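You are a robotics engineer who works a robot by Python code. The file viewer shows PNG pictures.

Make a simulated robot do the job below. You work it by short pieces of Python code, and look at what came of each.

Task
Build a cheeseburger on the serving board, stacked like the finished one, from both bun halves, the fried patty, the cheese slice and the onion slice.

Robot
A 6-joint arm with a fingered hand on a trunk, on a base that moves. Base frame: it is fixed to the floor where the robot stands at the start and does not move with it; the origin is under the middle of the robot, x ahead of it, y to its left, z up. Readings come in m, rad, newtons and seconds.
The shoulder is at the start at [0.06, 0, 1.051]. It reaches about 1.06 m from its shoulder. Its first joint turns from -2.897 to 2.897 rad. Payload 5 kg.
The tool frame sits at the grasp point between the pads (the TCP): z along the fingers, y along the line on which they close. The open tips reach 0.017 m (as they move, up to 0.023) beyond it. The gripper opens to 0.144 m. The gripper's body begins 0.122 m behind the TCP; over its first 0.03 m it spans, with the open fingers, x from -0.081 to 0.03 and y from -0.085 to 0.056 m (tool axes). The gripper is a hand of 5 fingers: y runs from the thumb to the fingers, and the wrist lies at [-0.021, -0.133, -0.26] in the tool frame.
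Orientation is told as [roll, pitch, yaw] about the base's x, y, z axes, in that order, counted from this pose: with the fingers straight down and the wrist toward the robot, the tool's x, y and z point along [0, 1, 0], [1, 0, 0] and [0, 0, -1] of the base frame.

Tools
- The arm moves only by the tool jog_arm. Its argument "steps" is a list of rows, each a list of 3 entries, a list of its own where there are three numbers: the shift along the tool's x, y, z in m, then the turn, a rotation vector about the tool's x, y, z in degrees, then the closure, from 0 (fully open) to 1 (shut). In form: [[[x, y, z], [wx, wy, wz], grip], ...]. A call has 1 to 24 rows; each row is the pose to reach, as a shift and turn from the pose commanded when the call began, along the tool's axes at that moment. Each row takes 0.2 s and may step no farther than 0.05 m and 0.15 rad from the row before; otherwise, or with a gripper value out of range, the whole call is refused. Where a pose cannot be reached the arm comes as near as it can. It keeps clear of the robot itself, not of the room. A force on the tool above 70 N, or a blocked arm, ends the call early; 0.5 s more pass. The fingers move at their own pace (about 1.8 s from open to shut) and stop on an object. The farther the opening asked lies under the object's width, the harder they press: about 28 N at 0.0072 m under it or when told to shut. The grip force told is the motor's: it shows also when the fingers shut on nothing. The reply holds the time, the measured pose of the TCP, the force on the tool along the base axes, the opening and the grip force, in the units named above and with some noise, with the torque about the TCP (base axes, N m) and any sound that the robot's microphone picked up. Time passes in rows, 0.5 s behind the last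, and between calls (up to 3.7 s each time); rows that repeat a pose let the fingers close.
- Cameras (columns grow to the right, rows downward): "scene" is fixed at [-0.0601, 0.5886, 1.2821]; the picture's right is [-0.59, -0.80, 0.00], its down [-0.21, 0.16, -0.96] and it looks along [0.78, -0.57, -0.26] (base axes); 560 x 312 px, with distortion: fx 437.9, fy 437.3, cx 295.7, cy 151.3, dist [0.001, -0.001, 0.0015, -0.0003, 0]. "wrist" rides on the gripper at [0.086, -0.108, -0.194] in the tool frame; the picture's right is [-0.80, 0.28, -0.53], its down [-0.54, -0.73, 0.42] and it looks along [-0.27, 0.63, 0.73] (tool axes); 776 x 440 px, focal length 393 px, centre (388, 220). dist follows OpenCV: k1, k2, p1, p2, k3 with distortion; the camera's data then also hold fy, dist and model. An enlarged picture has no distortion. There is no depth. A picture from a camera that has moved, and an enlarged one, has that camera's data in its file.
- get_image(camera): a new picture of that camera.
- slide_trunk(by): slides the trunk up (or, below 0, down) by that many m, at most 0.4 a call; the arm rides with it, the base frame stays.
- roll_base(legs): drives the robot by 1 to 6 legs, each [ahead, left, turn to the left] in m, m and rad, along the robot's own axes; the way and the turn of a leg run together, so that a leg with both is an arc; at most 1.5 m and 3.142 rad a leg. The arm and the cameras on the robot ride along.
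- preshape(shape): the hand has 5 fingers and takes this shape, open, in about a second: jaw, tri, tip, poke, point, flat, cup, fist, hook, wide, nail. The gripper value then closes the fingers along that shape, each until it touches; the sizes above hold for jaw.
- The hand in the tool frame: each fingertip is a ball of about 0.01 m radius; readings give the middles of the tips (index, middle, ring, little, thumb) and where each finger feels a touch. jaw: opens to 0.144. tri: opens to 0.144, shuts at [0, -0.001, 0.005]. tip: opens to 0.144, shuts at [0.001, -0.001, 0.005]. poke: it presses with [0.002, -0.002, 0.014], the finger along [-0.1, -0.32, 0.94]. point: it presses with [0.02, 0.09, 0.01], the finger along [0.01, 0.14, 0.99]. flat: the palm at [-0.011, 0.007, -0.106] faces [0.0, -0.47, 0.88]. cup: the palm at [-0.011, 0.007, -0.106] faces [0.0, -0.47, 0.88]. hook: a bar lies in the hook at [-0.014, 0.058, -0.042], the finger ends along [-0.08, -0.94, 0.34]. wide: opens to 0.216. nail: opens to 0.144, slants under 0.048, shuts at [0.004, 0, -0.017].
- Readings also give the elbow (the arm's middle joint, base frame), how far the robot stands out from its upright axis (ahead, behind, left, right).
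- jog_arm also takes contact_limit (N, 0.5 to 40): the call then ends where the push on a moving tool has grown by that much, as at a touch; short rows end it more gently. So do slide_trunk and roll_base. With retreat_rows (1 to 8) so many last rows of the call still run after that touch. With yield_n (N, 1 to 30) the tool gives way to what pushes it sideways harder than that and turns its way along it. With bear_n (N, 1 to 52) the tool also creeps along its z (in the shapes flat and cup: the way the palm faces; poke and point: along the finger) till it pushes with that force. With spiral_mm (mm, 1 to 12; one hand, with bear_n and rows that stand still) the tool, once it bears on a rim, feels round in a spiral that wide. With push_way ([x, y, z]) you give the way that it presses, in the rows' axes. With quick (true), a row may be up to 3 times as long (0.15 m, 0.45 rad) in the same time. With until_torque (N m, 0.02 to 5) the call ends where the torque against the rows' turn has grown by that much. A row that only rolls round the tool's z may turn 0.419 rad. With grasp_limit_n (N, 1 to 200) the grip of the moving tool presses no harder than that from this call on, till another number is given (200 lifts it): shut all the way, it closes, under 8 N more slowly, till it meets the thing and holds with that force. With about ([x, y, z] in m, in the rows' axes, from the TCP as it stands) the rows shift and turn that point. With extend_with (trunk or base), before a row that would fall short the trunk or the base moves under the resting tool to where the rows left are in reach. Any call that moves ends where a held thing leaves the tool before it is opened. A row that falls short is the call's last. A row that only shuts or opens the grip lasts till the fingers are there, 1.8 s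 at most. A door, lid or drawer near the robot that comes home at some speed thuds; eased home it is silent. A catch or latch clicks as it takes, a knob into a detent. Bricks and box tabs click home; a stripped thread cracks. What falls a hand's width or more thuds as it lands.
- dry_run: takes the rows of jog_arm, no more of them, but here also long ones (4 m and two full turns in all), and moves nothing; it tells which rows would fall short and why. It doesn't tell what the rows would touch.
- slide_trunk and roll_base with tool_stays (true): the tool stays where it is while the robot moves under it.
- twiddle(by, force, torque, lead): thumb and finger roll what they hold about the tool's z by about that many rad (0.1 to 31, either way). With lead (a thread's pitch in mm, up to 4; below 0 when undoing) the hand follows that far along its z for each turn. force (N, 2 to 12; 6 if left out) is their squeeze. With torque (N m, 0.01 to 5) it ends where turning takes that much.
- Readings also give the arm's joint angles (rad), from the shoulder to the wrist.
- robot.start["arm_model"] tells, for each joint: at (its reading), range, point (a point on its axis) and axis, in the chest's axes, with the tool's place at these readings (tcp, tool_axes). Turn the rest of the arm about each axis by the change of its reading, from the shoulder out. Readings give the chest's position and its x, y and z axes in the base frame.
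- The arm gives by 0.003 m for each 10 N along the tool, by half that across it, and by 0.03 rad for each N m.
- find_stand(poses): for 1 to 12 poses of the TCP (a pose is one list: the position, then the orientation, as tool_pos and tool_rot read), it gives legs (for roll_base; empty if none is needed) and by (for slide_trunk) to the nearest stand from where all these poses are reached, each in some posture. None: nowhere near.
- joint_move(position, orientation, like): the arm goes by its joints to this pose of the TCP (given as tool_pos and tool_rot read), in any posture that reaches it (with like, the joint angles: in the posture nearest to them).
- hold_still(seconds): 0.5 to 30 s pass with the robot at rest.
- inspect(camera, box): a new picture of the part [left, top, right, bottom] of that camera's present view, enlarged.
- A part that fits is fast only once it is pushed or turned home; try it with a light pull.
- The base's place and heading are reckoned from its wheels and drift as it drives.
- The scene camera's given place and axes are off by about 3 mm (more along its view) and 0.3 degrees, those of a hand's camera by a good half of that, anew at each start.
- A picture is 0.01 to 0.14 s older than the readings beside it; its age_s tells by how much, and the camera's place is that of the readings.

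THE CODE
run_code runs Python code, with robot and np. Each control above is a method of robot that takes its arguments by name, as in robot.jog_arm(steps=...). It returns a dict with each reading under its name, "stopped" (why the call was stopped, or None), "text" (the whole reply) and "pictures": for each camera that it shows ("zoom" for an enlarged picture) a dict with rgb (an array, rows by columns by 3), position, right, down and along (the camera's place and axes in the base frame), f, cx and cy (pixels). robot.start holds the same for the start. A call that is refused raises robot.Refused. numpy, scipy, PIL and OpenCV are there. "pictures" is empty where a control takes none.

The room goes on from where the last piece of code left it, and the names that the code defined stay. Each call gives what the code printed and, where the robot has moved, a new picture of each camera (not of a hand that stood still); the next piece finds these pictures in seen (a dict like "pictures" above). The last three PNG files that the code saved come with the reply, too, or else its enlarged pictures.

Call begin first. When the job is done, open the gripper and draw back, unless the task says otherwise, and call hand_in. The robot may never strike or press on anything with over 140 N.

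Request:
begin()

```text
The code runs in /workdir/runs/start0.
time_s: 0.0
tool_pos: [0.4272, -0.2872, 1.1793]
tool_rot: [0.0, 0.0, -0.002]
contact_force: [0.0, 0.5, -0.1]
torque: [0.02, 0.0, -0.01]
gripper_width: 0.1437
finger_force: 0.1
shape: jaw
fingertips: [[0.0087, 0.0809, 0.0047], [-0.0156, 0.0816, 0.006], [-0.0396, 0.0839, 0.0003], [-0.0613, 0.0795, -0.0259], [-0.0007, -0.083, 0.0027]]
joint angles: [0.922, -0.178, 0.0, 1.763, 0.143, 1.403, -1.433]
elbow: [0.0453, 0.0177, 1.4047]
trunk travel left (down, up): [-0.46, 0.13]
robot x, y, heading: [-0.0021, 0.0004, -0.004]
stands out: [0.535, 0.319, 0.319, 0.376]
chest position: [0.0006, 0.0007, 1.0493]
chest axes: [[1.0, 0.0, -0.0002], [0.0, 1.0, 0.0002], [0.0002, -0.0002, 1.0]]
at 0 s; pictures: scene, wrist
```

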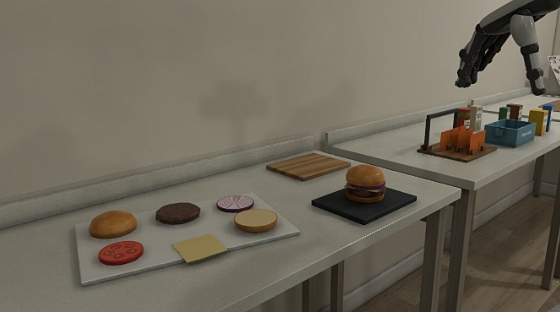

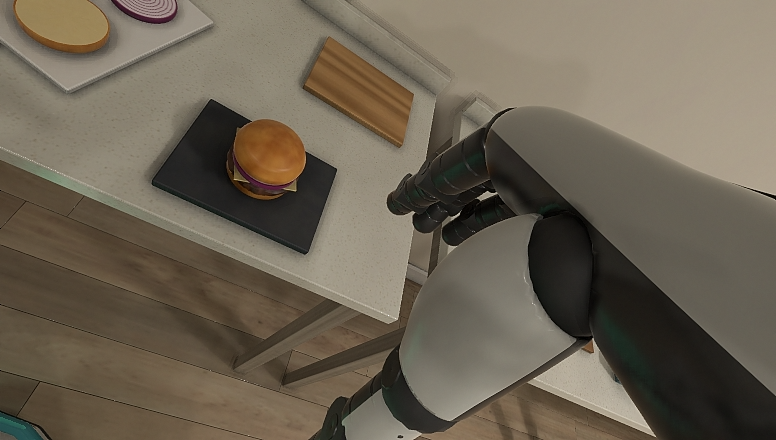

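```python
from PIL import Image
print(robot.start.keys())
print(robot.start['arm_model'])
for k,v in robot.start['pictures'].items():
    print(k,{a:b for a,b in v.items() if a!='rgb'})
r=robot.inspect(camera='scene',box=[320,145,420,225]); Image.fromarray(r['pictures']['zoom']['rgb']).save('a.png')
print({a:b for a,b in r['pictures']['zoom'].items() if a!='rgb'},r['pictures']['zoom']['rgb'].shape)
r=robot.inspect(camera='scene',box=[65,175,305,295]); Image.fromarray(r['pictures']['zoom']['rgb']).save('b.png')
r=robot.inspect(camera='wrist',box=[200,100,340,220]); Image.fromarray(r['pictures']['zoom']['rgb']).save('c.png')
```

```text
dict_keys(['stopped', 'text', 'time_s', 'tool_pos', 'tool_rot', 'contact_force', 'torque', 'gripper_width', 'finger_force', 'shape', 'fingertips', 'joint angles', 'elbow', 'trunk travel left (down, up)', 'robot x, y, heading', 'stands out', 'chest position', 'chest axes', 'pictures', 'arm_model'])
{'at': [0.92118, -0.1782, 0.0, 1.76261, 0.14329, 1.40359, -1.43309], 'range': [[-2.86234, 2.86234], [-1.46608, 2.05949], [0.0, 0.0], [0.03491, 2.56563], [-2.86234, 2.86234], [-2.86234, 2.86234], [-3.00197, 3.00197]], 'point': [[0.0598, 0.0002, -0.1714], [0.0597, 0.0002, 0.0003], [0.0483, 0.0153, 0.1047], [0.045, 0.0196, 0.3553], [0.1247, -0.0854, 0.3927], [0.2935, -0.3075, 0.389], [0.3356, -0.3075, 0.3331]], 'axis': [[0.0002, -0.0002, -1.0], [0.7963, 0.6048, 0.0001], [0.0, 0.0, 0.0], [0.7963, 0.6048, 0.0001], [0.6048, -0.7963, -0.0133], [0.986, 0.1188, 0.117], [0.602, -0.0003, -0.7985]], 'slides': [False, False, False, False, False, False, False], 'tcp': [0.4269, -0.2863, 0.1288], 'tool_axes': [[0.0001, 1.0, -0.0003], [1.0, -0.0001, 0.0003], [0.0003, -0.0003, -1.0]]}
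scene {'position': array([-0.0601,  0.5886,  1.2821]), 'right': array([-0.5935, -0.8048,  0.    ]), 'down': array([-0.2118,  0.1562, -0.9647]), 'along': array([ 0.7764, -0.5726, -0.2632]), 'f': 437.9, 'cx': 295.7, 'cy': 151.3, 'fy': 437.3, 'dist': array([ 0.001 , -0.001 ,  0.0015, -0.0003,  0.    ]), 'model': 'radial', 'age_s': 0.033}
wrist {'position': array([ 0.3208, -0.1998,  1.3729]), 'right': array([ 0.2836, -0.7967,  0.5336]), 'down': array([-0.726 , -0.5419, -0.4234]), 'along': array([ 0.6265, -0.2673, -0.7322]), 'f': 393.2, 'cx': 388.0, 'cy': 220.0, 'age_s': 0.023}
{'position': array([-0.0601,  0.5886,  1.2821]), 'right': array([-0.5935, -0.8048,  0.    ]), 'down': array([-0.2118,  0.1562, -0.9647]), 'along': array([ 0.7764, -0.5726, -0.2632]), 'f': 1704.9, 'cx': -9.3, 'cy': 24.6, 'age_s': 0.033} (312, 560, 3)
at 0 s; pictures: a.png, b.png, c.png
```

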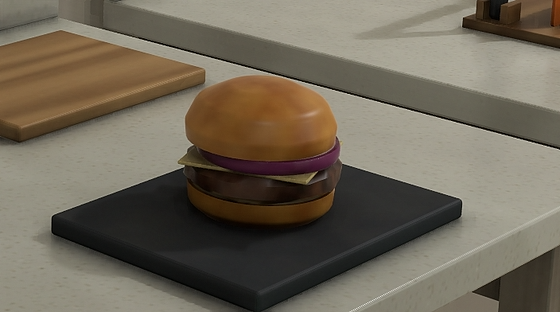

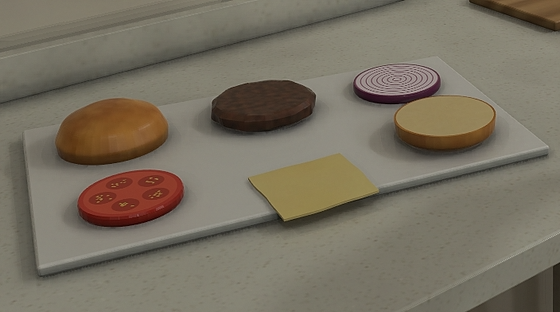

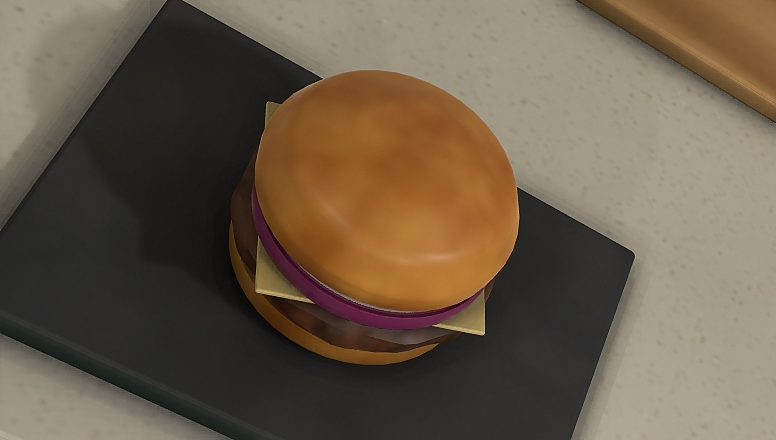

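```python
import cv2
from scipy.spatial.transform import Rotation as Rot
np.set_printoptions(precision=4,suppress=True,linewidth=150)
def ray(c,u,v):
    x=(u-c['cx'])/c['f']; y=(v-c['cy'])/c.get('fy',c['f'])
    d=np.array(c['along'])+x*np.array(c['right'])+y*np.array(c['down'])
    return np.array(c['position']),d/np.linalg.norm(d)
def onz(c,u,v,z):
    p,d=ray(c,u,v); return p+d*(z-p[2])/d[2]
def tri(*obs):
    A=np.zeros((3,3));b=np.zeros(3);rs=[]
    for c,u,v in obs:
        p,d=ray(c,u,v);M=np.eye(3)-np.outer(d,d);A+=M;b+=M@p;rs.append((p,M))
    x=np.linalg.solve(A,b)
    return x,[round(float(np.linalg.norm(M@(x-p))),4) for p,M in rs]
def proj(c,P):
    q=np.array(P)-c['position']; z=q@c['along']
    return np.array([c['cx']+c['f']*(q@c['right'])/z, c['cy']+c.get('fy',c['f'])*(q@c['down'])/z]).T
def zoom(cam,box,name=None):
    r=robot.inspect(camera=cam,box=[int(b) for b in box]); z=r['pictures']['zoom']
    if name: Image.fromarray(z['rgb']).save(name)
    return z
S0=robot.start['pictures']['scene'];W0=robot.start['pictures']['wrist']
z1=zoom('scene',[255,135,425,230],'a.png')
z2=zoom('wrist',[140,20,460,270],'b.png')
z3=zoom('scene',[340,160,394,208],'c.png')
print('slate',tri((S0,311.5,199.5),(W0,211,99)),tri((S0,417,196),(W0,306,252)),tri((S0,365,219),(W0,152,181)))
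print('board',tri((S0,266,165),(W0,329,37)),tri((S0,302,177),(W0,303,86)),tri((S0,351,162),(W0,402,145)),tri((S0,313,153),(W0,414,94)))
print('tray',tri((S0,299,233),(W0,68,91)),tri((S0,253,194),(W0,214,23)))
print('table',tri((S0,461,188),(W0,398,318)))
```

```text
slate (array([ 0.7415, -0.0498,  0.8794]), [0.0021, 0.0021]) (array([ 0.6036, -0.2828,  0.8783]), [0.0034, 0.0034]) (array([ 0.5768, -0.0716,  0.8795]), [0.0019, 0.0019])
board (array([ 1.056 , -0.1171,  0.8799]), [0.0021, 0.0021]) (array([ 0.8925, -0.1367,  0.8785]), [0.0003, 0.0003]) (array([ 0.9174, -0.3495,  0.8824]), [0.0031, 0.0031]) (array([ 1.087 , -0.3292,  0.8787]), [0.0039, 0.0039])
tray (array([0.6299, 0.0733, 0.8671]), [0.0027, 0.0027]) (array([0.8882, 0.0337, 0.8706]), [0.005, 0.005])
table (array([ 0.596 , -0.4625,  0.8634]), [0.0046, 0.0046])
at 0 s; pictures: a.png, b.png, c.png
```

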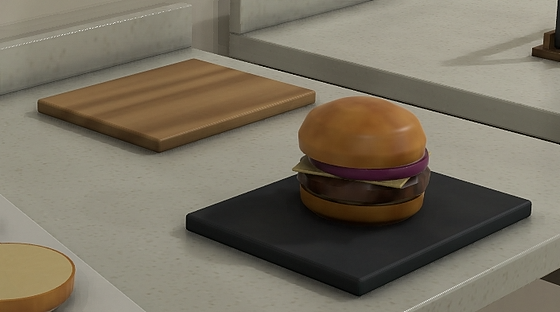

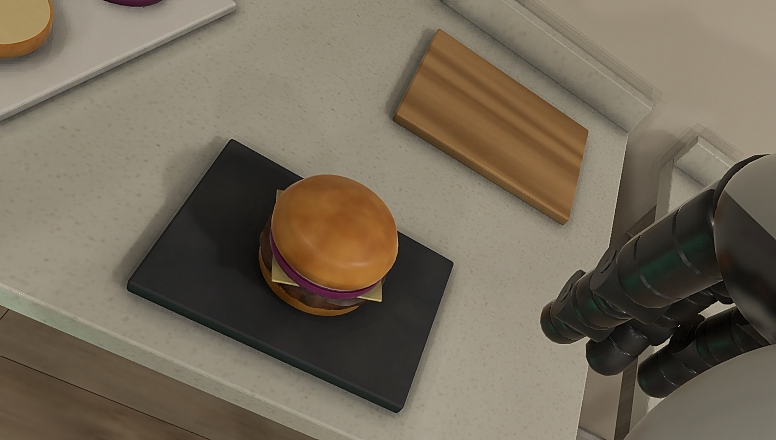

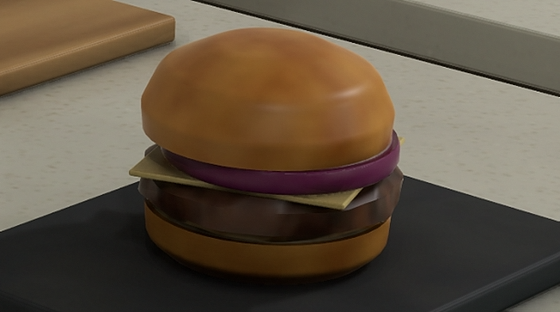

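```python
for n,(u,v,z) in dict(topbun=(113,226,.885),tomato=(121,250,.882),patty=(178,210,.89),onion=(235,202,.882),bot=(256,217,.895),ch1=(171.5,245,.876),ch2=(210,234.5,.876),ch3=(227,250,.876),ch4=(186,263,.876),
   t1=(75,226,.873),t2=(81,284,.873),t3=(299,233,.873),t4=(253,193,.873),e1=(461,188,.865),e2=(260,290,.865),e3=(360,241,.865),wall1=(0,229,.865),wall2=(322,147,.865)).items():
    print(n,onz(S0,u,v,z))
print(robot.find_stand(poses=[[0.988,-0.233,0.9,0,0,0],[0.7,0.15,0.88,0,0,0],[0.8,0.45,0.88,0,0,0]])['text'])
print(robot.find_stand(poses=[[0.988,-0.233,0.9,0,0,0]])['text'])
print(robot.find_stand(poses=[[0.8,0.45,0.88,0,0,0]])['text'])
```

```text
topbun [0.8564 0.3936 0.885 ]
tomato [0.743  0.4087 0.882 ]
patty [0.846  0.2538 0.89  ]
onion [0.8297 0.1161 0.882 ]
bot [0.6971 0.137  0.895 ]
ch1 [0.7171 0.3199 0.876 ]
ch2 [0.7146 0.2383 0.876 ]
ch3 [0.6337 0.2415 0.876 ]
ch4 [0.634  0.3248 0.876 ]
t1 [0.9334 0.4545 0.873 ]
t2 [0.6781 0.4925 0.873 ]
t3 [0.6156 0.0817 0.873 ]
t4 [0.8775 0.0366 0.873 ]
e1 [ 0.5878 -0.4576  0.865 ]
e2 [0.4951 0.2534 0.865 ]
e3 [ 0.5241 -0.0073  0.865 ]
wall1 [1.0335 0.5873 0.865 ]
wall2 [ 1.1611 -0.4347  0.865 ]
legs: [[0.3, -0.075, 0.0]]
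by: 0.0
legs: [[0.225, -0.075, 0.0]]
by: 0.0
legs: [[0.075, 0.15, 0.0]]
by: 0.0
at 0 s; pictures: scene, wrist
```

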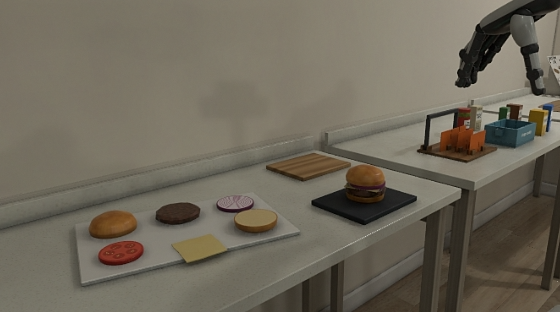

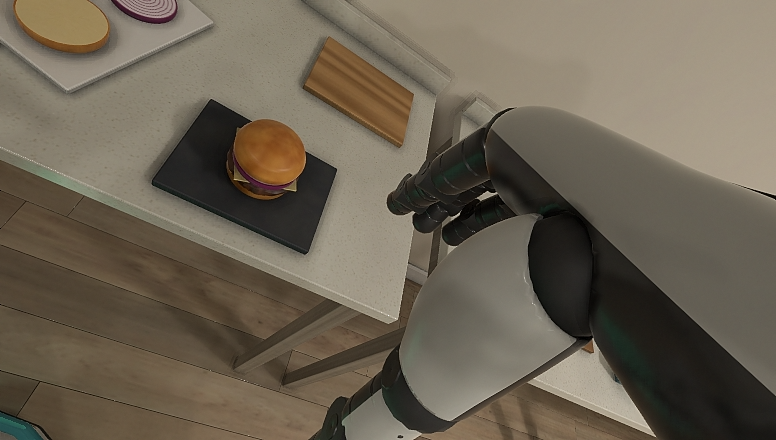

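```python
R0=np.array([[0,1,0],[1,0,0],[0,0,-1.]]).T
def Rof(rpy): return Rot.from_euler('xyz',rpy).as_matrix()@R0
def rpyof(R): return Rot.from_matrix(R@R0.T).as_euler('xyz')
ST={'r':robot.start,'g':0.0}
def show(r,extra=()):
    print('stop:',r['stopped'],'| pos',r['tool_pos'],'rot',r['tool_rot'],'F',r['contact_force'],'w',r['gripper_width'],'ff',r['finger_force'])
    for k in extra: print('  ',k,r.get(k))
def upd(r):
    ST['r']=r; return r
def cur():
    r=ST['r']; return np.array(r['tool_pos']),Rof(r['tool_rot'])
def rows_to(p,R,g,step=0.04,astep=0.12,nmin=1,p0=None,Rc=None,g0=None):
    if p0 is None: p0,Rc=cur()
    d=Rc.T@(np.array(p)-p0); w=Rot.from_matrix(Rc.T@R).as_rotvec()
    n=int(max(nmin,np.ceil(np.linalg.norm(d)/step),np.ceil(np.linalg.norm(w)/astep)))
    return [[(d*i/n).tolist(),np.degrees(w*i/n).tolist(),float(g)] for i in range(1,n+1)]
def go(p,rpy=None,g=None,step=0.04,astep=0.12,quiet=False,R=None,**kw):
    if g is None: g=ST['g']
    ST['g']=g
    if R is None: R=cur()[1] if rpy is None else Rof(rpy)
    while True:
        rows=rows_to(p,R,g,step,astep)
        r=upd(robot.jog_arm(steps=rows[:24],**kw))
        if len(rows)<=24 or r['stopped']: break
    if not quiet or r['stopped']: show(r)
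    return r
def dry(p,rpy):
    rows=rows_to(p,Rof(rpy),ST['g'],0.1,0.3)
    print(robot.dry_run(steps=rows)['text'])
# own kinematics
AM=robot.start['arm_model']
def fk(q):
    T=np.eye(4);pts=[]
    for i in range(7):
        a=np.array(AM['axis'][i]);p=np.array(AM['point'][i])
        pts.append((T@np.r_[p,1])[:3])
        if np.linalg.norm(a)<.5: continue
        Ri=Rot.from_rotvec(a/np.linalg.norm(a)*(q[i]-AM['at'][i])).as_matrix()
        Ti=np.eye(4);Ti[:3,:3]=Ri;Ti[:3,3]=p-Ri@p;T=T@Ti
    return (T@np.r_[AM['tcp'],1])[:3],T[:3,:3]@np.array(AM['tool_axes']).T,np.array(pts)
r=upd(robot.roll_base(legs=[[0.17,0,0]]))
print(r['text'])
for p,y in [([0.988,-0.233,0.9],-0.3),([0.988,-0.233,1.05],-0.3),([0.856,0.394,0.89],0.5),([0.856,0.394,0.89],0.0),([0.675,0.28,0.88],0.0)]:
    dry(p,[0,0,y])
```

```text
time_s: 1.8
tool_pos: [0.5944, -0.2853, 1.178]
tool_rot: [0.0, 0.0, 0.0]
contact_force: [-0.1, -0.1, 0.4]
torque: [-0.01, 0.02, 0.02]
gripper_width: 0.1439
finger_force: 0.2
shape: jaw
fingertips: [[0.0087, 0.0809, 0.0047], [-0.0156, 0.0816, 0.006], [-0.0396, 0.0839, 0.0003], [-0.0613, 0.0795, -0.0259], [-0.0007, -0.083, 0.0027]]
joint angles: [0.922, -0.178, 0.0, 1.763, 0.143, 1.405, -1.433]
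elbow: [0.2142, 0.0195, 1.4034]
trunk travel left (down, up): [-0.46, 0.13]
robot x, y, heading: [0.1686, -0.0003, 0.002]
stands out: [0.535, 0.319, 0.319, 0.376]
chest position: [0.1669, 0.0005, 1.0519]
chest axes: [[1.0, 0.0014, -0.0003], [-0.0014, 1.0, 0.0002], [0.0003, -0.0002, 1.0]]
every row is in reach
fingertips at the last pose, as now bent (base frame): [[1.068, -0.247, 0.896], [1.062, -0.272, 0.895], [1.056, -0.294, 0.901], [1.047, -0.314, 0.927], [0.909, -0.208, 0.898]]
every row is in reach
fingertips at the last pose, as now bent (base frame): [[1.068, -0.247, 1.046], [1.062, -0.272, 1.045], [1.056, -0.294, 1.051], [1.047, -0.314, 1.077], [0.909, -0.208, 1.048]]
every row is in reach
fingertips at the last pose, as now bent (base frame): [[0.922, 0.441, 0.886], [0.935, 0.42, 0.885], [0.947, 0.4, 0.891], [0.955, 0.38, 0.917], [0.782, 0.355, 0.888]]
every row is in reach
fingertips at the last pose, as now bent (base frame): [[0.936, 0.404, 0.886], [0.937, 0.379, 0.885], [0.938, 0.356, 0.891], [0.935, 0.334, 0.917], [0.772, 0.395, 0.888]]
would fall short: row 2, 3, 4, 5, 6, 7 (row 2: the arm would meet the robot's body; short by 0.024 m and 0.0 rad; another posture of the arm reaches the last pose; with extend_with the robot looks for a place from which the rows are in reach)
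fingertips at the last pose, as now bent (base frame): [[0.755, 0.29, 0.876], [0.756, 0.265, 0.875], [0.757, 0.242, 0.881], [0.754, 0.22, 0.907], [0.591, 0.28, 0.878]]
at 2 s; pictures: scene, wrist
```

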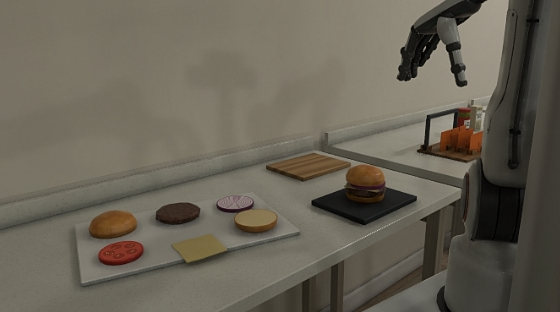

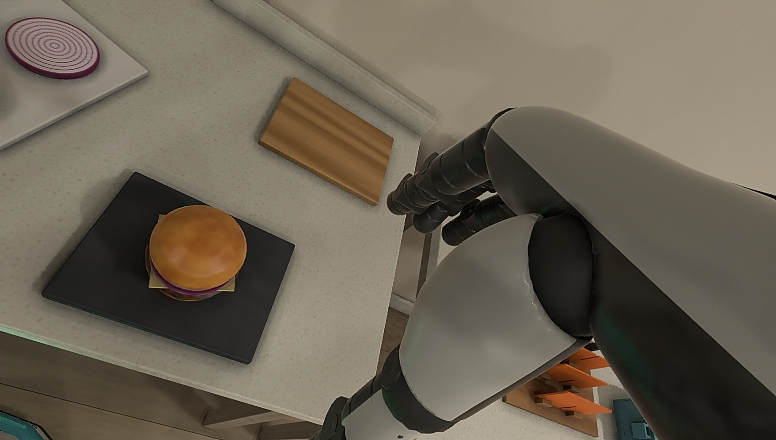

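```python
V={}
r=go([0.92,-0.30,1.08],[0,0,-0.2]); V['b1']=r['pictures']['wrist']; print(r['joint angles'])
Image.fromarray(V['b1']['rgb']).save('a.png')
r=go([0.80,0.05,1.08],[0,0,0.1]); V['t1']=r['pictures']['wrist']; print(r['joint angles'])
```

```text
stop: None | pos [0.9214, -0.2987, 1.0819] rot [-0.003, 0.0, -0.199] F [-0.2, 0.4, 0.6] w 0.144 ff 0.0
Traceback (most recent call last):
  File "code5", line 3, in <module>
    r=go([0.92,-0.30,1.08],[0,0,-0.2]); V['b1']=r['pictures']['wrist']; print(r['joint angles'])
                                                ~~~~~~~~~~~~~^^^^^^^^^
KeyError: 'wrist'
at 5 s; pictures: scene, wrist
```

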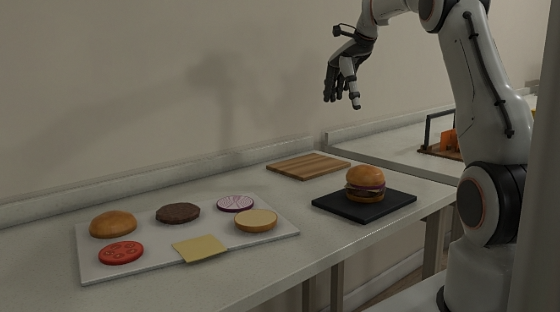

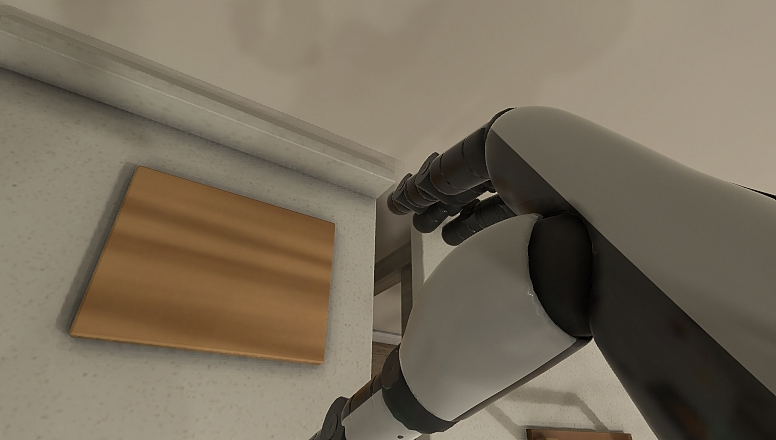

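```python
def snap(cam='wrist',name=None):
    c=robot.get_image(camera=cam)['pictures'][cam]
    if name: Image.fromarray(c['rgb']).save(name)
    return c
V['b1']=snap()
for uv in [(137,166),(335,224),(323,361),(70,333)]: print(onz(V['b1'],*uv,0.879))
r=go([0.80,-0.02,1.08],[0,0,0.1]); V['t1']=snap(name='a.png'); print(r['joint angles'])
r=go([0.74,0.17,1.08],[0,0,0.3]); V['t2']=snap(); print(r['joint angles'])
```

```text
[ 1.0657 -0.1142  0.879 ]
[ 1.0964 -0.3286  0.879 ]
[ 0.9343 -0.3506  0.879 ]
[ 0.9034 -0.1377  0.879 ]
stop: None | pos [0.7989, -0.022, 1.0803] rot [0.003, -0.001, 0.101] F [0.3, -0.5, -0.1] w 0.144 ff 0.2
[0.134, -0.01, 0.0, 1.834, 0.014, 0.808, -0.569]
stop: None | pos [0.7385, 0.1736, 1.0799] rot [-0.003, -0.001, 0.298] F [0.0, -0.2, 0.4] w 0.144 ff 0.1
[-0.278, -0.113, 0.0, 1.941, -0.187, 0.775, -0.23]
at 9 s; pictures: scene, wrist, a.png
```

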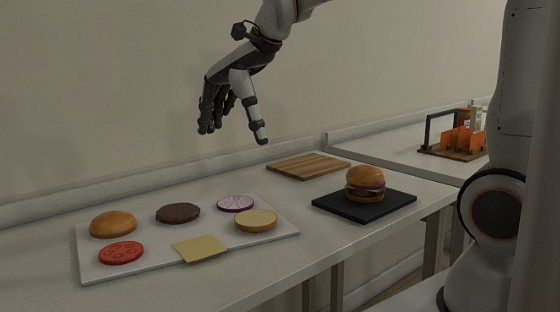

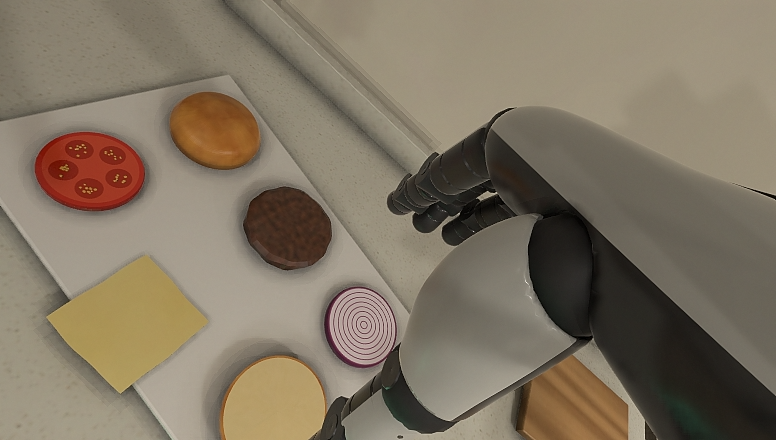

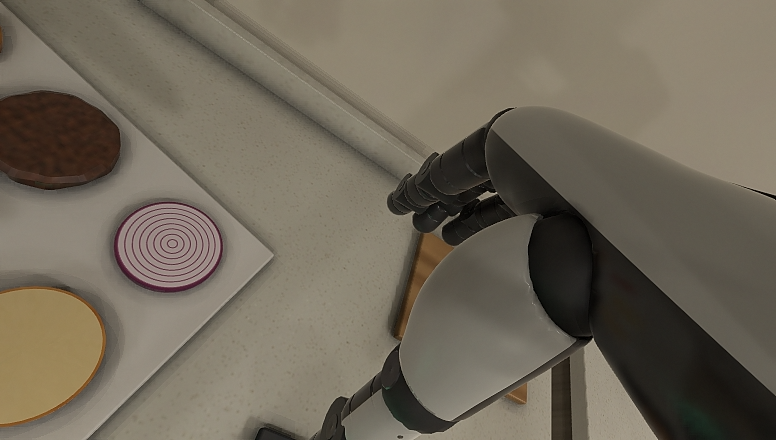

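```python
V['t2ch']=zoom('wrist',[20,240,260,410],'a.png')
V['sch']=zoom('scene',[160,222,245,272],'b.png')
V['sbo']=zoom('scene',[205,185,305,245],'c.png')
print('onion c',tri((V['t1'],172,243),(V['t2'],363.5,324.5),(S0,235,202)))
for uv in [(147,254),(208,321),(120,393),(47,317)]: print(onz(V['t2'],*uv,0.876))
```

```text
onion c (array([0.8349, 0.1195, 0.8823]), [0.003, 0.0027, 0.0056])
[0.7286 0.3229 0.876 ]
[0.7252 0.2399 0.876 ]
[0.6425 0.2426 0.876 ]
[0.645  0.3238 0.876 ]
at 9 s; pictures: a.png, b.png, c.png
```

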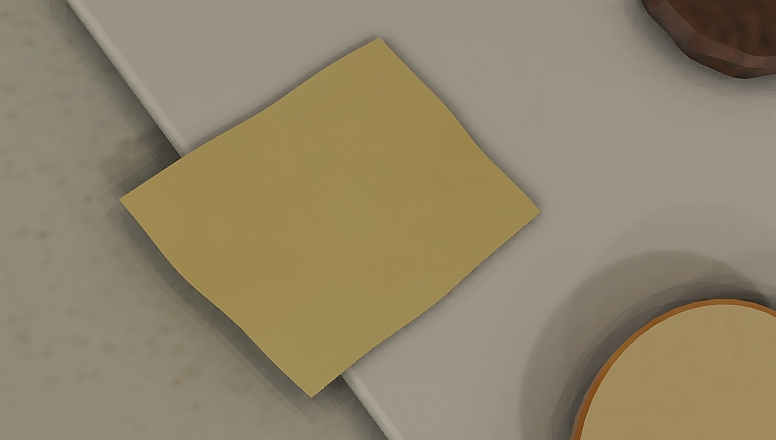

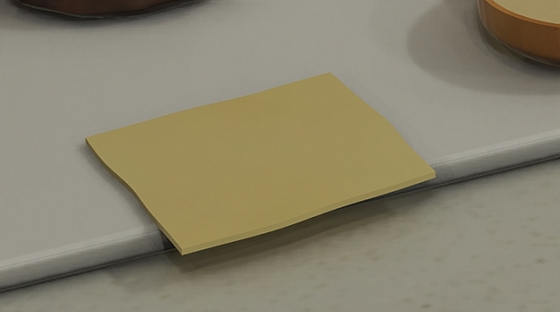

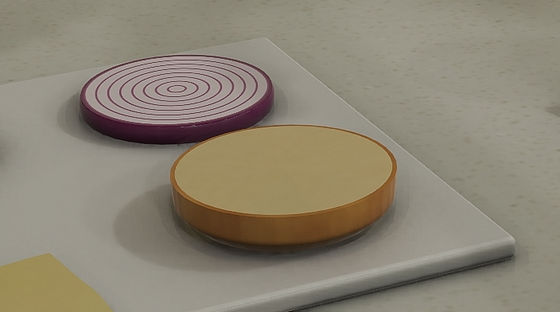

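```python
dry([0.70,0.0,1.05],[0,0,0.1])
r=go([0.70,0.0,1.05],[0,0,0.1]); V['t3']=snap(name='a.png'); print(r['joint angles'])
r=go([0.72,0.10,1.0],[0,0,0.2]); V['t4']=snap(); print(r['joint angles'])
```

```text
every row is in reach
fingertips at the last pose, as now bent (base frame): [[0.781, 0.015, 1.044], [0.785, -0.01, 1.043], [0.788, -0.033, 1.049], [0.787, -0.055, 1.076], [0.619, -0.011, 1.047]]
stop: None | pos [0.7007, -0.0031, 1.0491] rot [0.011, 0.003, 0.101] F [0.4, -0.1, 0.4] w 0.144 ff 0.0
[0.122, -0.269, 0.0, 2.157, 0.047, 0.738, -0.557]
stop: None | pos [0.7204, 0.1006, 0.9997] rot [-0.013, 0.002, 0.198] F [0.0, 0.0, 0.6] w 0.144 ff 0.0
[-0.148, -0.154, 0.0, 2.18, -0.098, 0.546, -0.222]
at 12 s; pictures: scene, wrist, a.png
```

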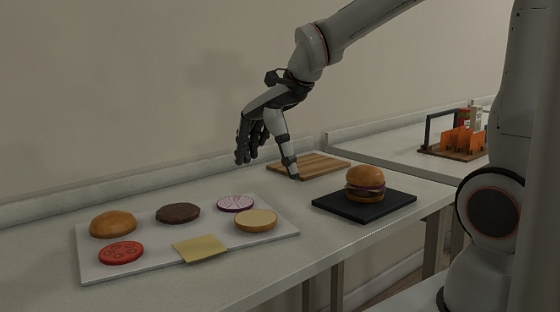

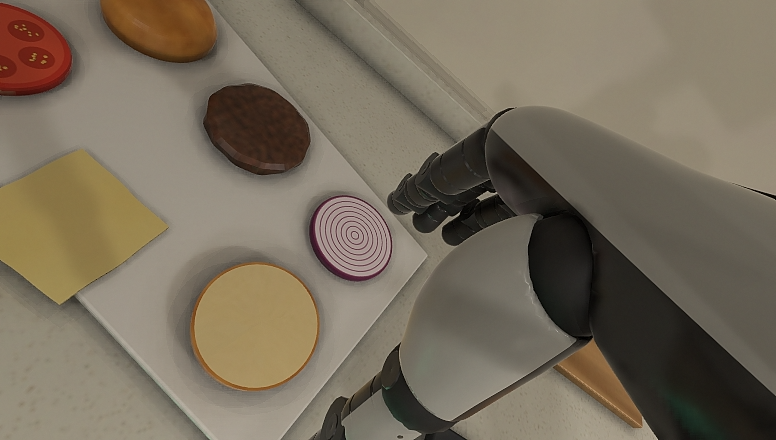

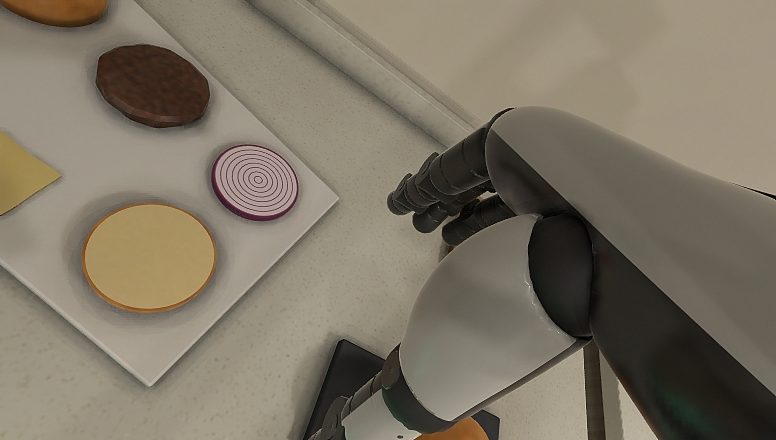

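```python
from scipy.optimize import least_squares
print('onion c',tri((V['t1'],172,243),(V['t2'],363.5,324.5),(V['t3'],258,180),(V['t4'],354.5,235)))
print('tray corner',tri((V['t1'],273.5,256),(V['t3'],339,199),(V['t4'],427,256)))
print('cheese c',tri((V['t2'],208,321),(V['t3'],61.5,176),(V['t4'],168,227)),tri((V['t2'],147,254),(V['t4'],83,149)),tri((V['t2'],120,393),(V['t4'],60,304)))
def blob(c,seed,tol=18,wl=0.35):
    im=cv2.GaussianBlur(c['rgb'],(3,3),0)
    lab=cv2.cvtColor(im,cv2.COLOR_RGB2LAB).astype(float)
    u,v=map(int,seed); ref=lab[v-3:v+4,u-3:u+4].reshape(-1,3).mean(0)
    d=np.linalg.norm((lab-ref)*[wl,1,1],axis=2)
    m=(d<tol).astype(np.uint8)
    n,l=cv2.connectedComponents(m); m=(l==l[v,u]).astype(np.uint8)
    cs,_=cv2.findContours(m,cv2.RETR_EXTERNAL,cv2.CHAIN_APPROX_NONE)
    return max(cs,key=len)[:,0,:].astype(float)
def back(c,uv,z):
    uv=np.asarray(uv,float)
    d=c['along']+np.outer((uv[:,0]-c['cx'])/c['f'],c['right'])+np.outer((uv[:,1]-c['cy'])/c.get('fy',c['f']),c['down'])
    return c['position']+d*((z-c['position'][2])/d[:,2])[:,None]
def fitc(obs,x0):
    def res(x): return np.concatenate([np.linalg.norm(back(c,uv,x[2])[:,:2]-x[:2],axis=1)-x[3] for c,uv in obs])
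    s=least_squares(res,x0,loss='soft_l1',f_scale=0.001); return s.x,np.std(s.fun)
o=[(V['t3'],blob(V['t3'],(150,255),10)),(V['t4'],blob(V['t4'],(255,325),10))]
print('bot face',fitc(o,[0.7,0.137,0.895,0.045]))
for ob in o: print(fitc([ob],[0.7,0.137,0.895,0.045]))
def draw(c,circles=(),pts=(),name='a.png',box=None,sc=2):
    im=cv2.resize(c['rgb'],None,fx=sc,fy=sc,interpolation=cv2.INTER_CUBIC).copy()
    t=np.linspace(0,2*np.pi,60)
    for x,y,z,rr in circles:
        P=np.c_[x+rr*np.cos(t),y+rr*np.sin(t),z+0*t]
        uv=(proj(c,P)+0.5)*sc-0.5
        for q in uv: cv2.circle(im,(int(round(q[0])),int(round(q[1]))),1,(0,255,0),-1)
    for P in pts:
        q=(proj(c,P)+.5)*sc-.5; cv2.drawMarker(im,(int(q[0]),int(q[1])),(0,255,255),cv2.MARKER_CROSS,10,1)
    if box: im=im[box[1]*sc:box[3]*sc,box[0]*sc:box[2]*sc]
    Image.fromarray(im).save(name)
```

```text
onion c (array([0.8365, 0.1215, 0.8833]), [0.0003, 0.0004, 0.0007, 0.0002])
tray corner (array([0.8929, 0.0387, 0.873 ]), [0.0004, 0.0007, 0.0004])
cheese c (array([0.7262, 0.24  , 0.8732]), [0.0002, 0.0006, 0.0005]) (array([0.7293, 0.3236, 0.8733]), [0.0001, 0.0001]) (array([0.6428, 0.2427, 0.8731]), [0.0001, 0.0001])
bot face (array([0.7086, 0.1388, 0.8936, 0.0452]), np.float64(0.00047380552724329925))
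(array([0.5868, 0.0705, 1.2459, 0.    ]), np.float64(5.757940860982664e-10))
(array([0.5985, 0.1662, 1.1931, 0.    ]), np.float64(4.1576445495032823e-10))
at 12 s; pictures: none, as the robot has not moved
```

```python
def grip(g,n=1,**kw):
    ST['g']=g
    return upd(robot.jog_arm(steps=[[[0,0,0],[0,0,0],float(g)]]*n,**kw))
def shape(s):
    ST['g']=0.0
    return upd(robot.preshape(shape=s))
TIP={}
for s in ['nail','tip','tri']:
    r=shape(s); TIP[s]=[]
    print(s)
    for g in ([0,0.2,0.3,0.4,0.5,0.6,0.7,0.8,0.9,1.0] if s!='tri' else [0,0.2,0.3,0.4,0.5,0.7,0.3]):
        r=grip(g); TIP[s].append((g,r['gripper_width'],np.array(r['fingertips'])))
        print(g,r['gripper_width'],r['finger_force'],r['fingertips'])
        if s=='nail' and g==0.4: zoom('scene',[215,85,335,195],'a.png')
        if s=='nail' and g==0.8: zoom('scene',[215,85,335,195],'b.png')
zoom('scene',[215,85,335,195],'c.png')
```

```text
nail
0 0.144 0.0 [[0.0006, 0.0815, 0.0047], [-0.0127, -0.0049, -0.0667], [-0.0347, -0.0096, -0.0782], [-0.053, -0.012, -0.0864], [-0.0007, -0.083, 0.0027]]
0.2 0.1108 0.1 [[-0.0001, 0.0672, 0.0048], [-0.0127, -0.0049, -0.0667], [-0.0347, -0.0096, -0.0782], [-0.053, -0.012, -0.0864], [0.0002, -0.0683, 0.0047]]
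0.3 0.0988 0.0 [[0.0003, 0.0599, 0.0047], [-0.0131, -0.0048, -0.0661], [-0.0347, -0.0096, -0.0782], [-0.051, -0.0122, -0.0885], [0.0002, -0.0622, 0.0045]]
0.4 0.0838 0.0 [[-0.0002, 0.0542, 0.0058], [-0.0124, -0.0055, -0.0665], [-0.0341, -0.0098, -0.0787], [-0.0508, -0.0109, -0.0881], [-0.0002, -0.0544, 0.0039]]
0.5 0.0715 0.0 [[-0.0001, 0.0461, 0.0039], [-0.0124, -0.0055, -0.0665], [-0.0341, -0.0098, -0.0787], [-0.0526, -0.0122, -0.0872], [0.0002, -0.0468, 0.0038]]
0.6 0.0528 0.0 [[0.0007, 0.0349, -0.0109], [-0.0124, -0.0055, -0.0665], [-0.0341, -0.0098, -0.0787], [-0.0526, -0.0122, -0.0872], [0.0012, -0.0365, -0.0141]]
0.7 0.0405 0.0 [[0.0031, 0.0314, -0.0161], [-0.0124, -0.0055, -0.0665], [-0.0347, -0.0101, -0.0782], [-0.0519, -0.0121, -0.0875], [0.003, -0.0321, -0.0177]]
0.8 0.0268 0.2 [[0.0036, 0.0245, -0.0161], [-0.0125, -0.0058, -0.0671], [-0.0357, -0.0105, -0.0793], [-0.0519, -0.0121, -0.0875], [0.0034, -0.0247, -0.0177]]
0.9 0.0145 0.1 [[0.0047, 0.0166, -0.0163], [-0.0121, -0.0057, -0.0671], [-0.0359, -0.01, -0.0778], [-0.0519, -0.0121, -0.0875], [0.0035, -0.0181, -0.0185]]
1.0 0.0002 28.0 [[0.007, 0.0059, -0.0164], [-0.0122, -0.0054, -0.0692], [-0.0348, -0.0104, -0.0799], [-0.0509, -0.0114, -0.0895], [0.0033, -0.0092, -0.0176]]
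tip
0 0.1441 0.1 [[-0.0012, 0.0815, 0.004], [-0.0121, -0.0052, -0.0666], [-0.0348, -0.0105, -0.0792], [-0.0521, -0.0122, -0.0881], [-0.0001, -0.0818, 0.0026]]
0.2 0.1119 0.1 [[-0.0002, 0.0673, 0.0058], [-0.0121, -0.0052, -0.0666], [-0.0354, -0.0103, -0.078], [-0.0528, -0.0123, -0.0871], [0.0003, -0.0692, 0.0033]]
0.3 0.0977 0.1 [[-0.0004, 0.0602, 0.0065], [-0.0133, -0.0063, -0.0669], [-0.0351, -0.0097, -0.0776], [-0.0518, -0.0111, -0.0887], [0.0003, -0.0602, 0.0034]]
0.4 0.0843 0.1 [[-0.0009, 0.0533, 0.0048], [-0.0133, -0.0063, -0.0669], [-0.035, -0.0098, -0.0793], [-0.0513, -0.0119, -0.088], [0.0001, -0.0536, 0.004]]
0.5 0.0704 0.1 [[-0.0001, 0.0442, 0.0055], [-0.0128, -0.005, -0.0666], [-0.035, -0.0098, -0.0793], [-0.0515, -0.0112, -0.0884], [0.0003, -0.047, 0.0039]]
0.6 0.0549 0.0 [[0.0006, 0.0391, 0.0061], [-0.0116, -0.0061, -0.0671], [-0.035, -0.0098, -0.0793], [-0.0515, -0.0112, -0.0884], [0.0002, -0.0392, 0.0038]]
0.7 0.0395 0.1 [[-0.0005, 0.0299, 0.0055], [-0.0118, -0.0053, -0.0679], [-0.035, -0.0098, -0.0793], [-0.0518, -0.0117, -0.0879], [-0.0006, -0.0313, 0.0039]]
0.8 0.0264 0.2 [[-0.0001, 0.0237, 0.0058], [-0.0128, -0.006, -0.0672], [-0.0351, -0.0098, -0.0773], [-0.0514, -0.0121, -0.0878], [-0.0005, -0.0246, 0.0041]]
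0.9 0.0173 0.1 [[0.001, 0.016, 0.0049], [-0.0119, -0.0046, -0.067], [-0.0353, -0.0096, -0.0787], [-0.0516, -0.0119, -0.088], [-0.0002, -0.0191, 0.0041]]
1.0 0.0001 28.1 [[0.004, 0.0026, 0.0051], [-0.012, -0.0045, -0.0699], [-0.0348, -0.0098, -0.0801], [-0.0527, -0.0116, -0.0903], [0.0005, -0.0125, 0.0043]]
tri
0 0.1348 0.1 [[0.0117, 0.0821, 0.0037], [-0.0116, 0.0816, 0.0059], [-0.0347, -0.0108, -0.0794], [-0.0526, -0.0118, -0.0879], [0.0001, -0.082, 0.0029]]
0.2 0.1164 0.1 [[0.0121, 0.0665, 0.0062], [-0.0124, 0.0686, 0.0061], [-0.035, -0.0097, -0.0792], [-0.0509, -0.012, -0.0881], [-0.0002, -0.068, 0.0048]]
0.3 0.1011 0.2 [[0.012, 0.061, 0.0059], [-0.0127, 0.0607, 0.0056], [-0.0361, -0.0094, -0.0789], [-0.0509, -0.012, -0.0881], [0.0006, -0.061, 0.0045]]
0.4 0.0866 0.1 [[0.0123, 0.0533, 0.0056], [-0.0124, 0.054, 0.0049], [-0.0346, -0.0104, -0.0784], [-0.0509, -0.012, -0.0881], [0.0002, -0.0532, 0.0037]]
0.5 0.0713 0.0 [[0.0117, 0.0455, 0.005], [-0.0116, 0.0462, 0.0053], [-0.0355, -0.0098, -0.0794], [-0.0526, -0.0117, -0.088], [0.0003, -0.0464, 0.0038]]
0.7 0.0395 0.0 [[0.0128, 0.0307, 0.0061], [-0.0118, 0.0299, 0.0055], [-0.0351, -0.0097, -0.0788], [-0.0526, -0.0117, -0.088], [0.0006, -0.0306, 0.0041]]
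0.3 0.1027 0.0 [[0.0129, 0.0601, 0.0057], [-0.0117, 0.0603, 0.0046], [-0.0351, -0.0097, -0.0788], [-0.0526, -0.0117, -0.088], [0.0003, -0.0623, 0.005]]
at 43 s; pictures: scene, wrist, a.png, b.png, c.png
```

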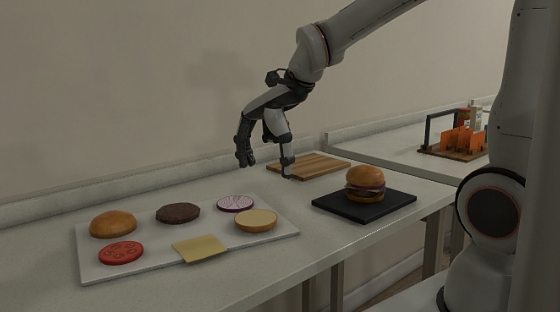

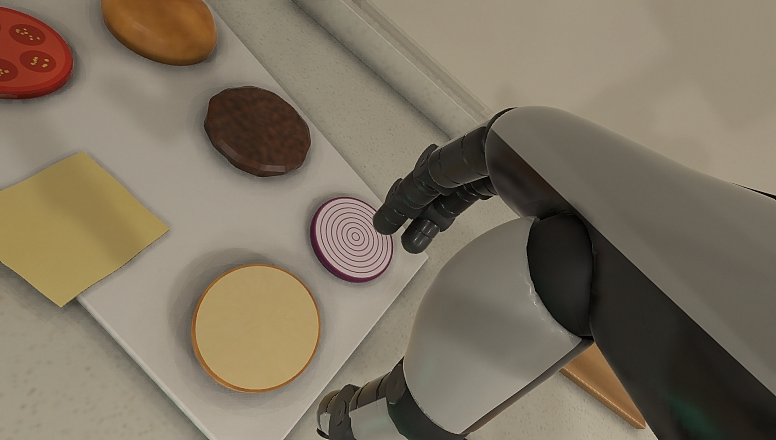

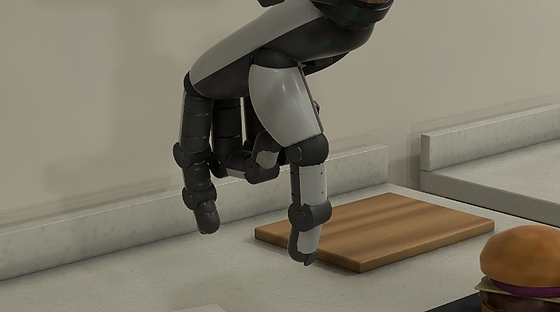

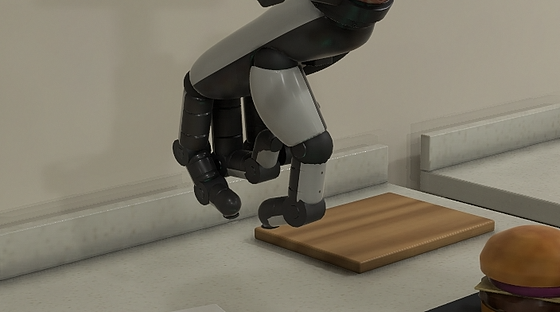

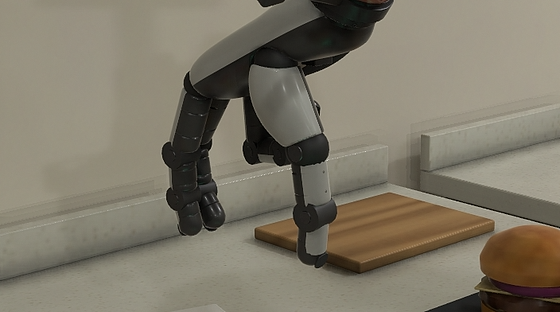

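```python
def fine(p,rpy,g=None,n=2,**kw):
    for i in range(n):
        r=go(p,rpy,g,quiet=True,**kw)
        e=np.linalg.norm(np.array(r['tool_pos'])-p); a=np.linalg.norm(Rot.from_matrix(Rof(r['tool_rot'])@Rof(rpy).T).as_rotvec())
        if r['stopped'] or (e<0.0012 and a<0.006): break
    show(r); return r
def tips():
    p,R=cur(); return p+np.array(ST['r']['fingertips'])@R.T
BOT=np.array([0.7086,0.1388])
r=fine([*BOT,0.935],[0,0,0.45],g=0.15,n=3)
print(tips(), r['joint angles'])
c=snap(); V['t5']=c
draw(c,[(*BOT,0.8936,0.0475),(0.8365,0.1215,0.8833,0.043)],[[*t[:2],0.872] for t in tips()[[0,1,4]]],'a.png',box=[150,100,550,440])
```

```text
stop: None | pos [0.7091, 0.1387, 0.9351] rot [-0.001, -0.009, 0.453] F [-0.9, 0.0, -0.9] w 0.124 ff 0.1
[[0.7668 0.1813 0.9303]
 [0.7785 0.1586 0.9306]
 [0.7141 0.1028 1.0132]
 [0.7209 0.086  1.023 ]
 [0.644  0.1074 0.929 ]] [-0.159, -0.056, 0.0, 2.26, 0.433, 0.403, -0.843]
at 45 s; pictures: scene, wrist, a.png
```

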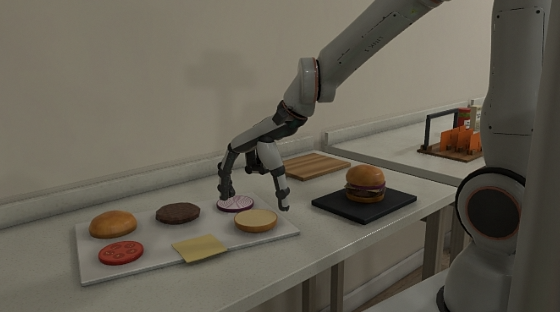

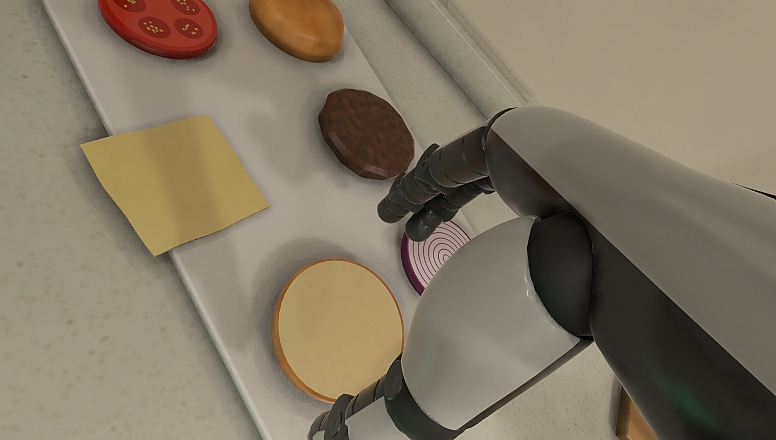

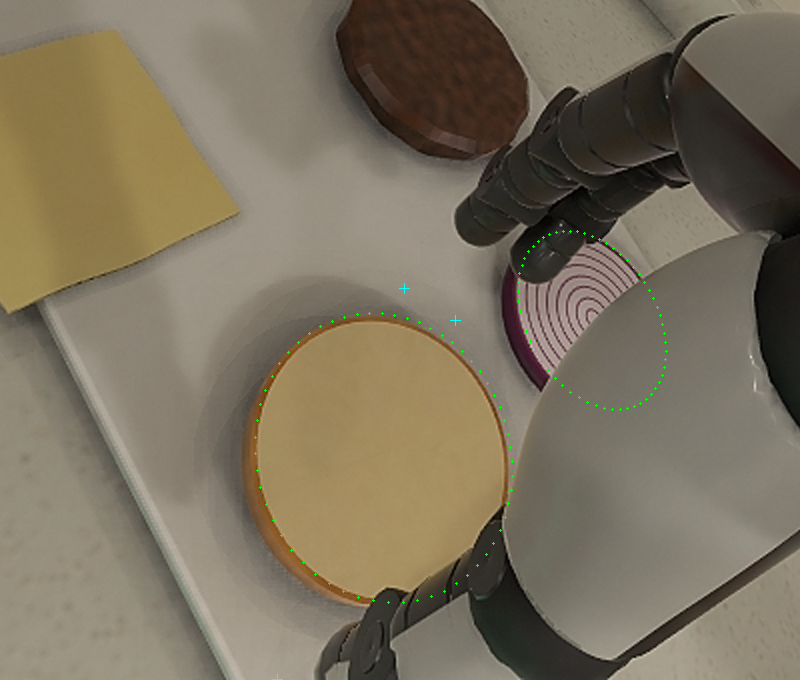

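```python
print(fitc([(V['t5'],blob(V['t5'],(335,320),10))]+o,[0.7,0.137,0.895,0.045]))
BOT=np.array([0.7078,0.1388])
dry([*BOT,0.88],[0,0,0.45])
r=go([*BOT,0.90],[0,0,0.45],step=0.01,contact_limit=4)
print(r['text'])
r=go([*BOT,0.88],[0,0,0.45],step=0.002,contact_limit=2.5)
print(r['text']); print(tips())
zoom('scene',[205,165,305,245],'a.png')
```

```text
(array([0.7096, 0.139 , 0.8896, 0.0457]), np.float64(0.000965003815044585))
every row is in reach
fingertips at the last pose, as now bent (base frame): [[0.766, 0.182, 0.874], [0.777, 0.159, 0.875], [0.714, 0.104, 0.958], [0.72, 0.087, 0.968], [0.643, 0.108, 0.875]]
stop: None | pos [0.7075, 0.1388, 0.9004] rot [-0.005, 0.006, 0.443] F [-0.3, 0.4, -0.1] w 0.124 ff 0.0
time_s: 46.9
tool_pos: [0.7075, 0.1388, 0.9004]
tool_rot: [-0.005, 0.006, 0.443]
contact_force: [-0.3, 0.4, -0.1]
torque: [0.0, 0.03, 0.0]
gripper_width: 0.124
finger_force: 0.0
shape: tri
fingertips: [[0.0131, 0.0705, 0.0054], [-0.0125, 0.0711, 0.0052], [-0.0345, -0.0105, -0.0782], [-0.0526, -0.0117, -0.088], [0.0004, -0.0723, 0.0054]]
joint angles: [-0.166, 0.005, 0.0, 2.29, 0.553, 0.316, -0.92]
elbow: [0.267, 0.0101, 1.4022]
joints allow a turn about the tool's z of: [0.0, 0.0]
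trunk travel left (down, up): [-0.46, 0.13]
robot x, y, heading: [0.1687, -0.0003, 0.002]
stands out: [0.646, 0.319, 0.319, 0.319]
chest position: [0.1685, 0.0007, 1.05]
chest axes: [[1.0, 0.0014, -0.0006], [-0.0014, 1.0, -0.0006], [0.0006, 0.0006, 1.0]]
stop: stopped in row 10: the force on the tool changed by as much as was asked; the commanded pose now lies on the row's line, as far along as the tool got | pos [0.7081, 0.14, 0.8872] rot [-0.002, -0.002, 0.453] F [0.5, 1.4, 1.0] w 0.1241 ff 0.1
time_s: 49.4
tool_pos: [0.7081, 0.14, 0.8872]
tool_rot: [-0.002, -0.002, 0.453]
contact_force: [0.5, 1.4, 1.0]
torque: [0.01, -0.05, 0.0]
gripper_width: 0.1241
finger_force: 0.1
shape: tri
fingertips: [[0.0131, 0.0705, 0.0054], [-0.0125, 0.0711, 0.0052], [-0.0345, -0.0105, -0.0782], [-0.0526, -0.0117, -0.088], [0.0004, -0.0723, 0.0054]]
touch: [-, [-0.0181, 0.0727, 0.0171], -, -, -]
joint angles: [-0.161, 0.033, 0.0, 2.3, 0.7, 0.288, -1.065]
elbow: [0.2776, 0.0077, 1.4024]
joints allow a turn about the tool's z of: [0.0, -1.92]
trunk travel left (down, up): [-0.46, 0.13]
robot x, y, heading: [0.1687, -0.0002, 0.002]
stands out: [0.647, 0.319, 0.319, 0.319]
chest position: [0.1685, 0.0007, 1.05]
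chest axes: [[1.0, 0.0014, -0.0006], [-0.0014, 1.0, -0.0006], [0.0006, 0.0006, 1.0]]
stopped in row 10: the force on the tool changed by as much as was asked; the commanded pose now lies on the row's line, as far along as the tool got
[[0.7658 0.1826 0.8819]
 [0.7775 0.1599 0.8822]
 [0.7135 0.1045 0.9654]
 [0.7204 0.0877 0.9753]
 [0.6429 0.1087 0.8817]]
at 49 s; pictures: scene, wrist, a.png
```

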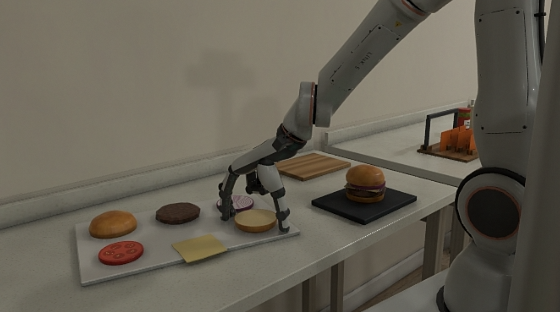

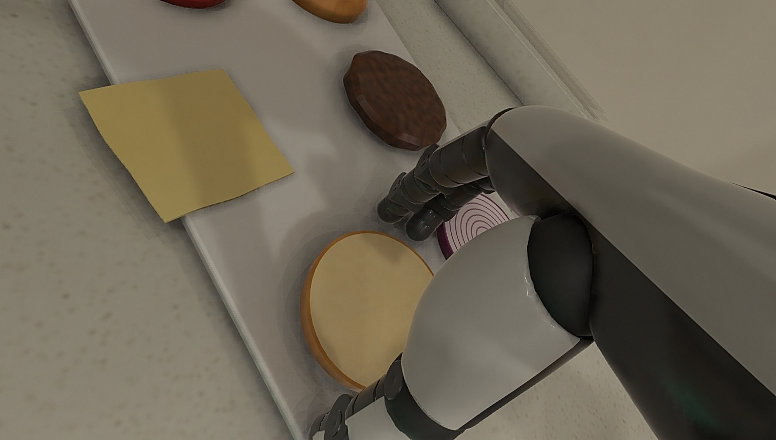

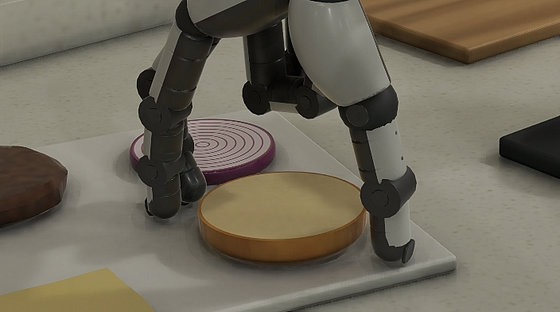

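```python
r=go([0.7083,0.139,0.891],[0,0,0.45],step=0.004)
r=grip(0.28); show(r,['touch'])
r=grip(0.6,n=3,grasp_limit_n=6); show(r,['touch','fingertips'])
zoom('scene',[205,165,305,245],'a.png')
p,R=cur()
r=go(p+[0,0,0.04],[0,0,0.45],step=0.008); show(r,['touch','fingertips'])
zoom('scene',[205,155,305,235],'b.png')
```

```text
stop: None | pos [0.7073, 0.1381, 0.8902] rot [0.006, 0.004, 0.452] F [0.5, -0.2, 1.0] w 0.1241 ff 0.1
stop: None | pos [0.7072, 0.1383, 0.89] rot [0.006, 0.002, 0.452] F [-0.1, 0.4, -0.3] w 0.1045 ff 0.2
   touch None
stop: None | pos [0.7072, 0.1383, 0.8902] rot [0.006, 0.003, 0.451] F [0.0, 0.1, 1.5] w 0.0566 ff 5.0
   touch None
   fingertips [[0.0115, 0.0356, 0.0047], [-0.0119, 0.0362, 0.0049], [-0.0346, -0.0098, -0.0837], [-0.0509, -0.0104, -0.0921], [-0.0002, -0.0407, 0.0042]]
stop: stopped in row 6: the held thing left the tool; the commanded pose is now the measured one | pos [0.7092, 0.1376, 0.9169] rot [-0.003, 0.001, 0.443] F [0.6, 0.0, 0.4] w 0.0573 ff 0.1
stop: stopped in row 6: the held thing left the tool; the commanded pose is now the measured one | pos [0.7092, 0.1376, 0.9169] rot [-0.003, 0.001, 0.443] F [0.6, 0.0, 0.4] w 0.0573 ff 0.1
   touch None
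   fingertips [[0.012, 0.0383, 0.0068], [-0.0118, 0.039, 0.0051], [-0.0348, -0.0096, -0.0788], [-0.0511, -0.0109, -0.0882], [0.0003, -0.0396, 0.0034]]
at 54 s; pictures: scene, wrist, a.png, b.png
```

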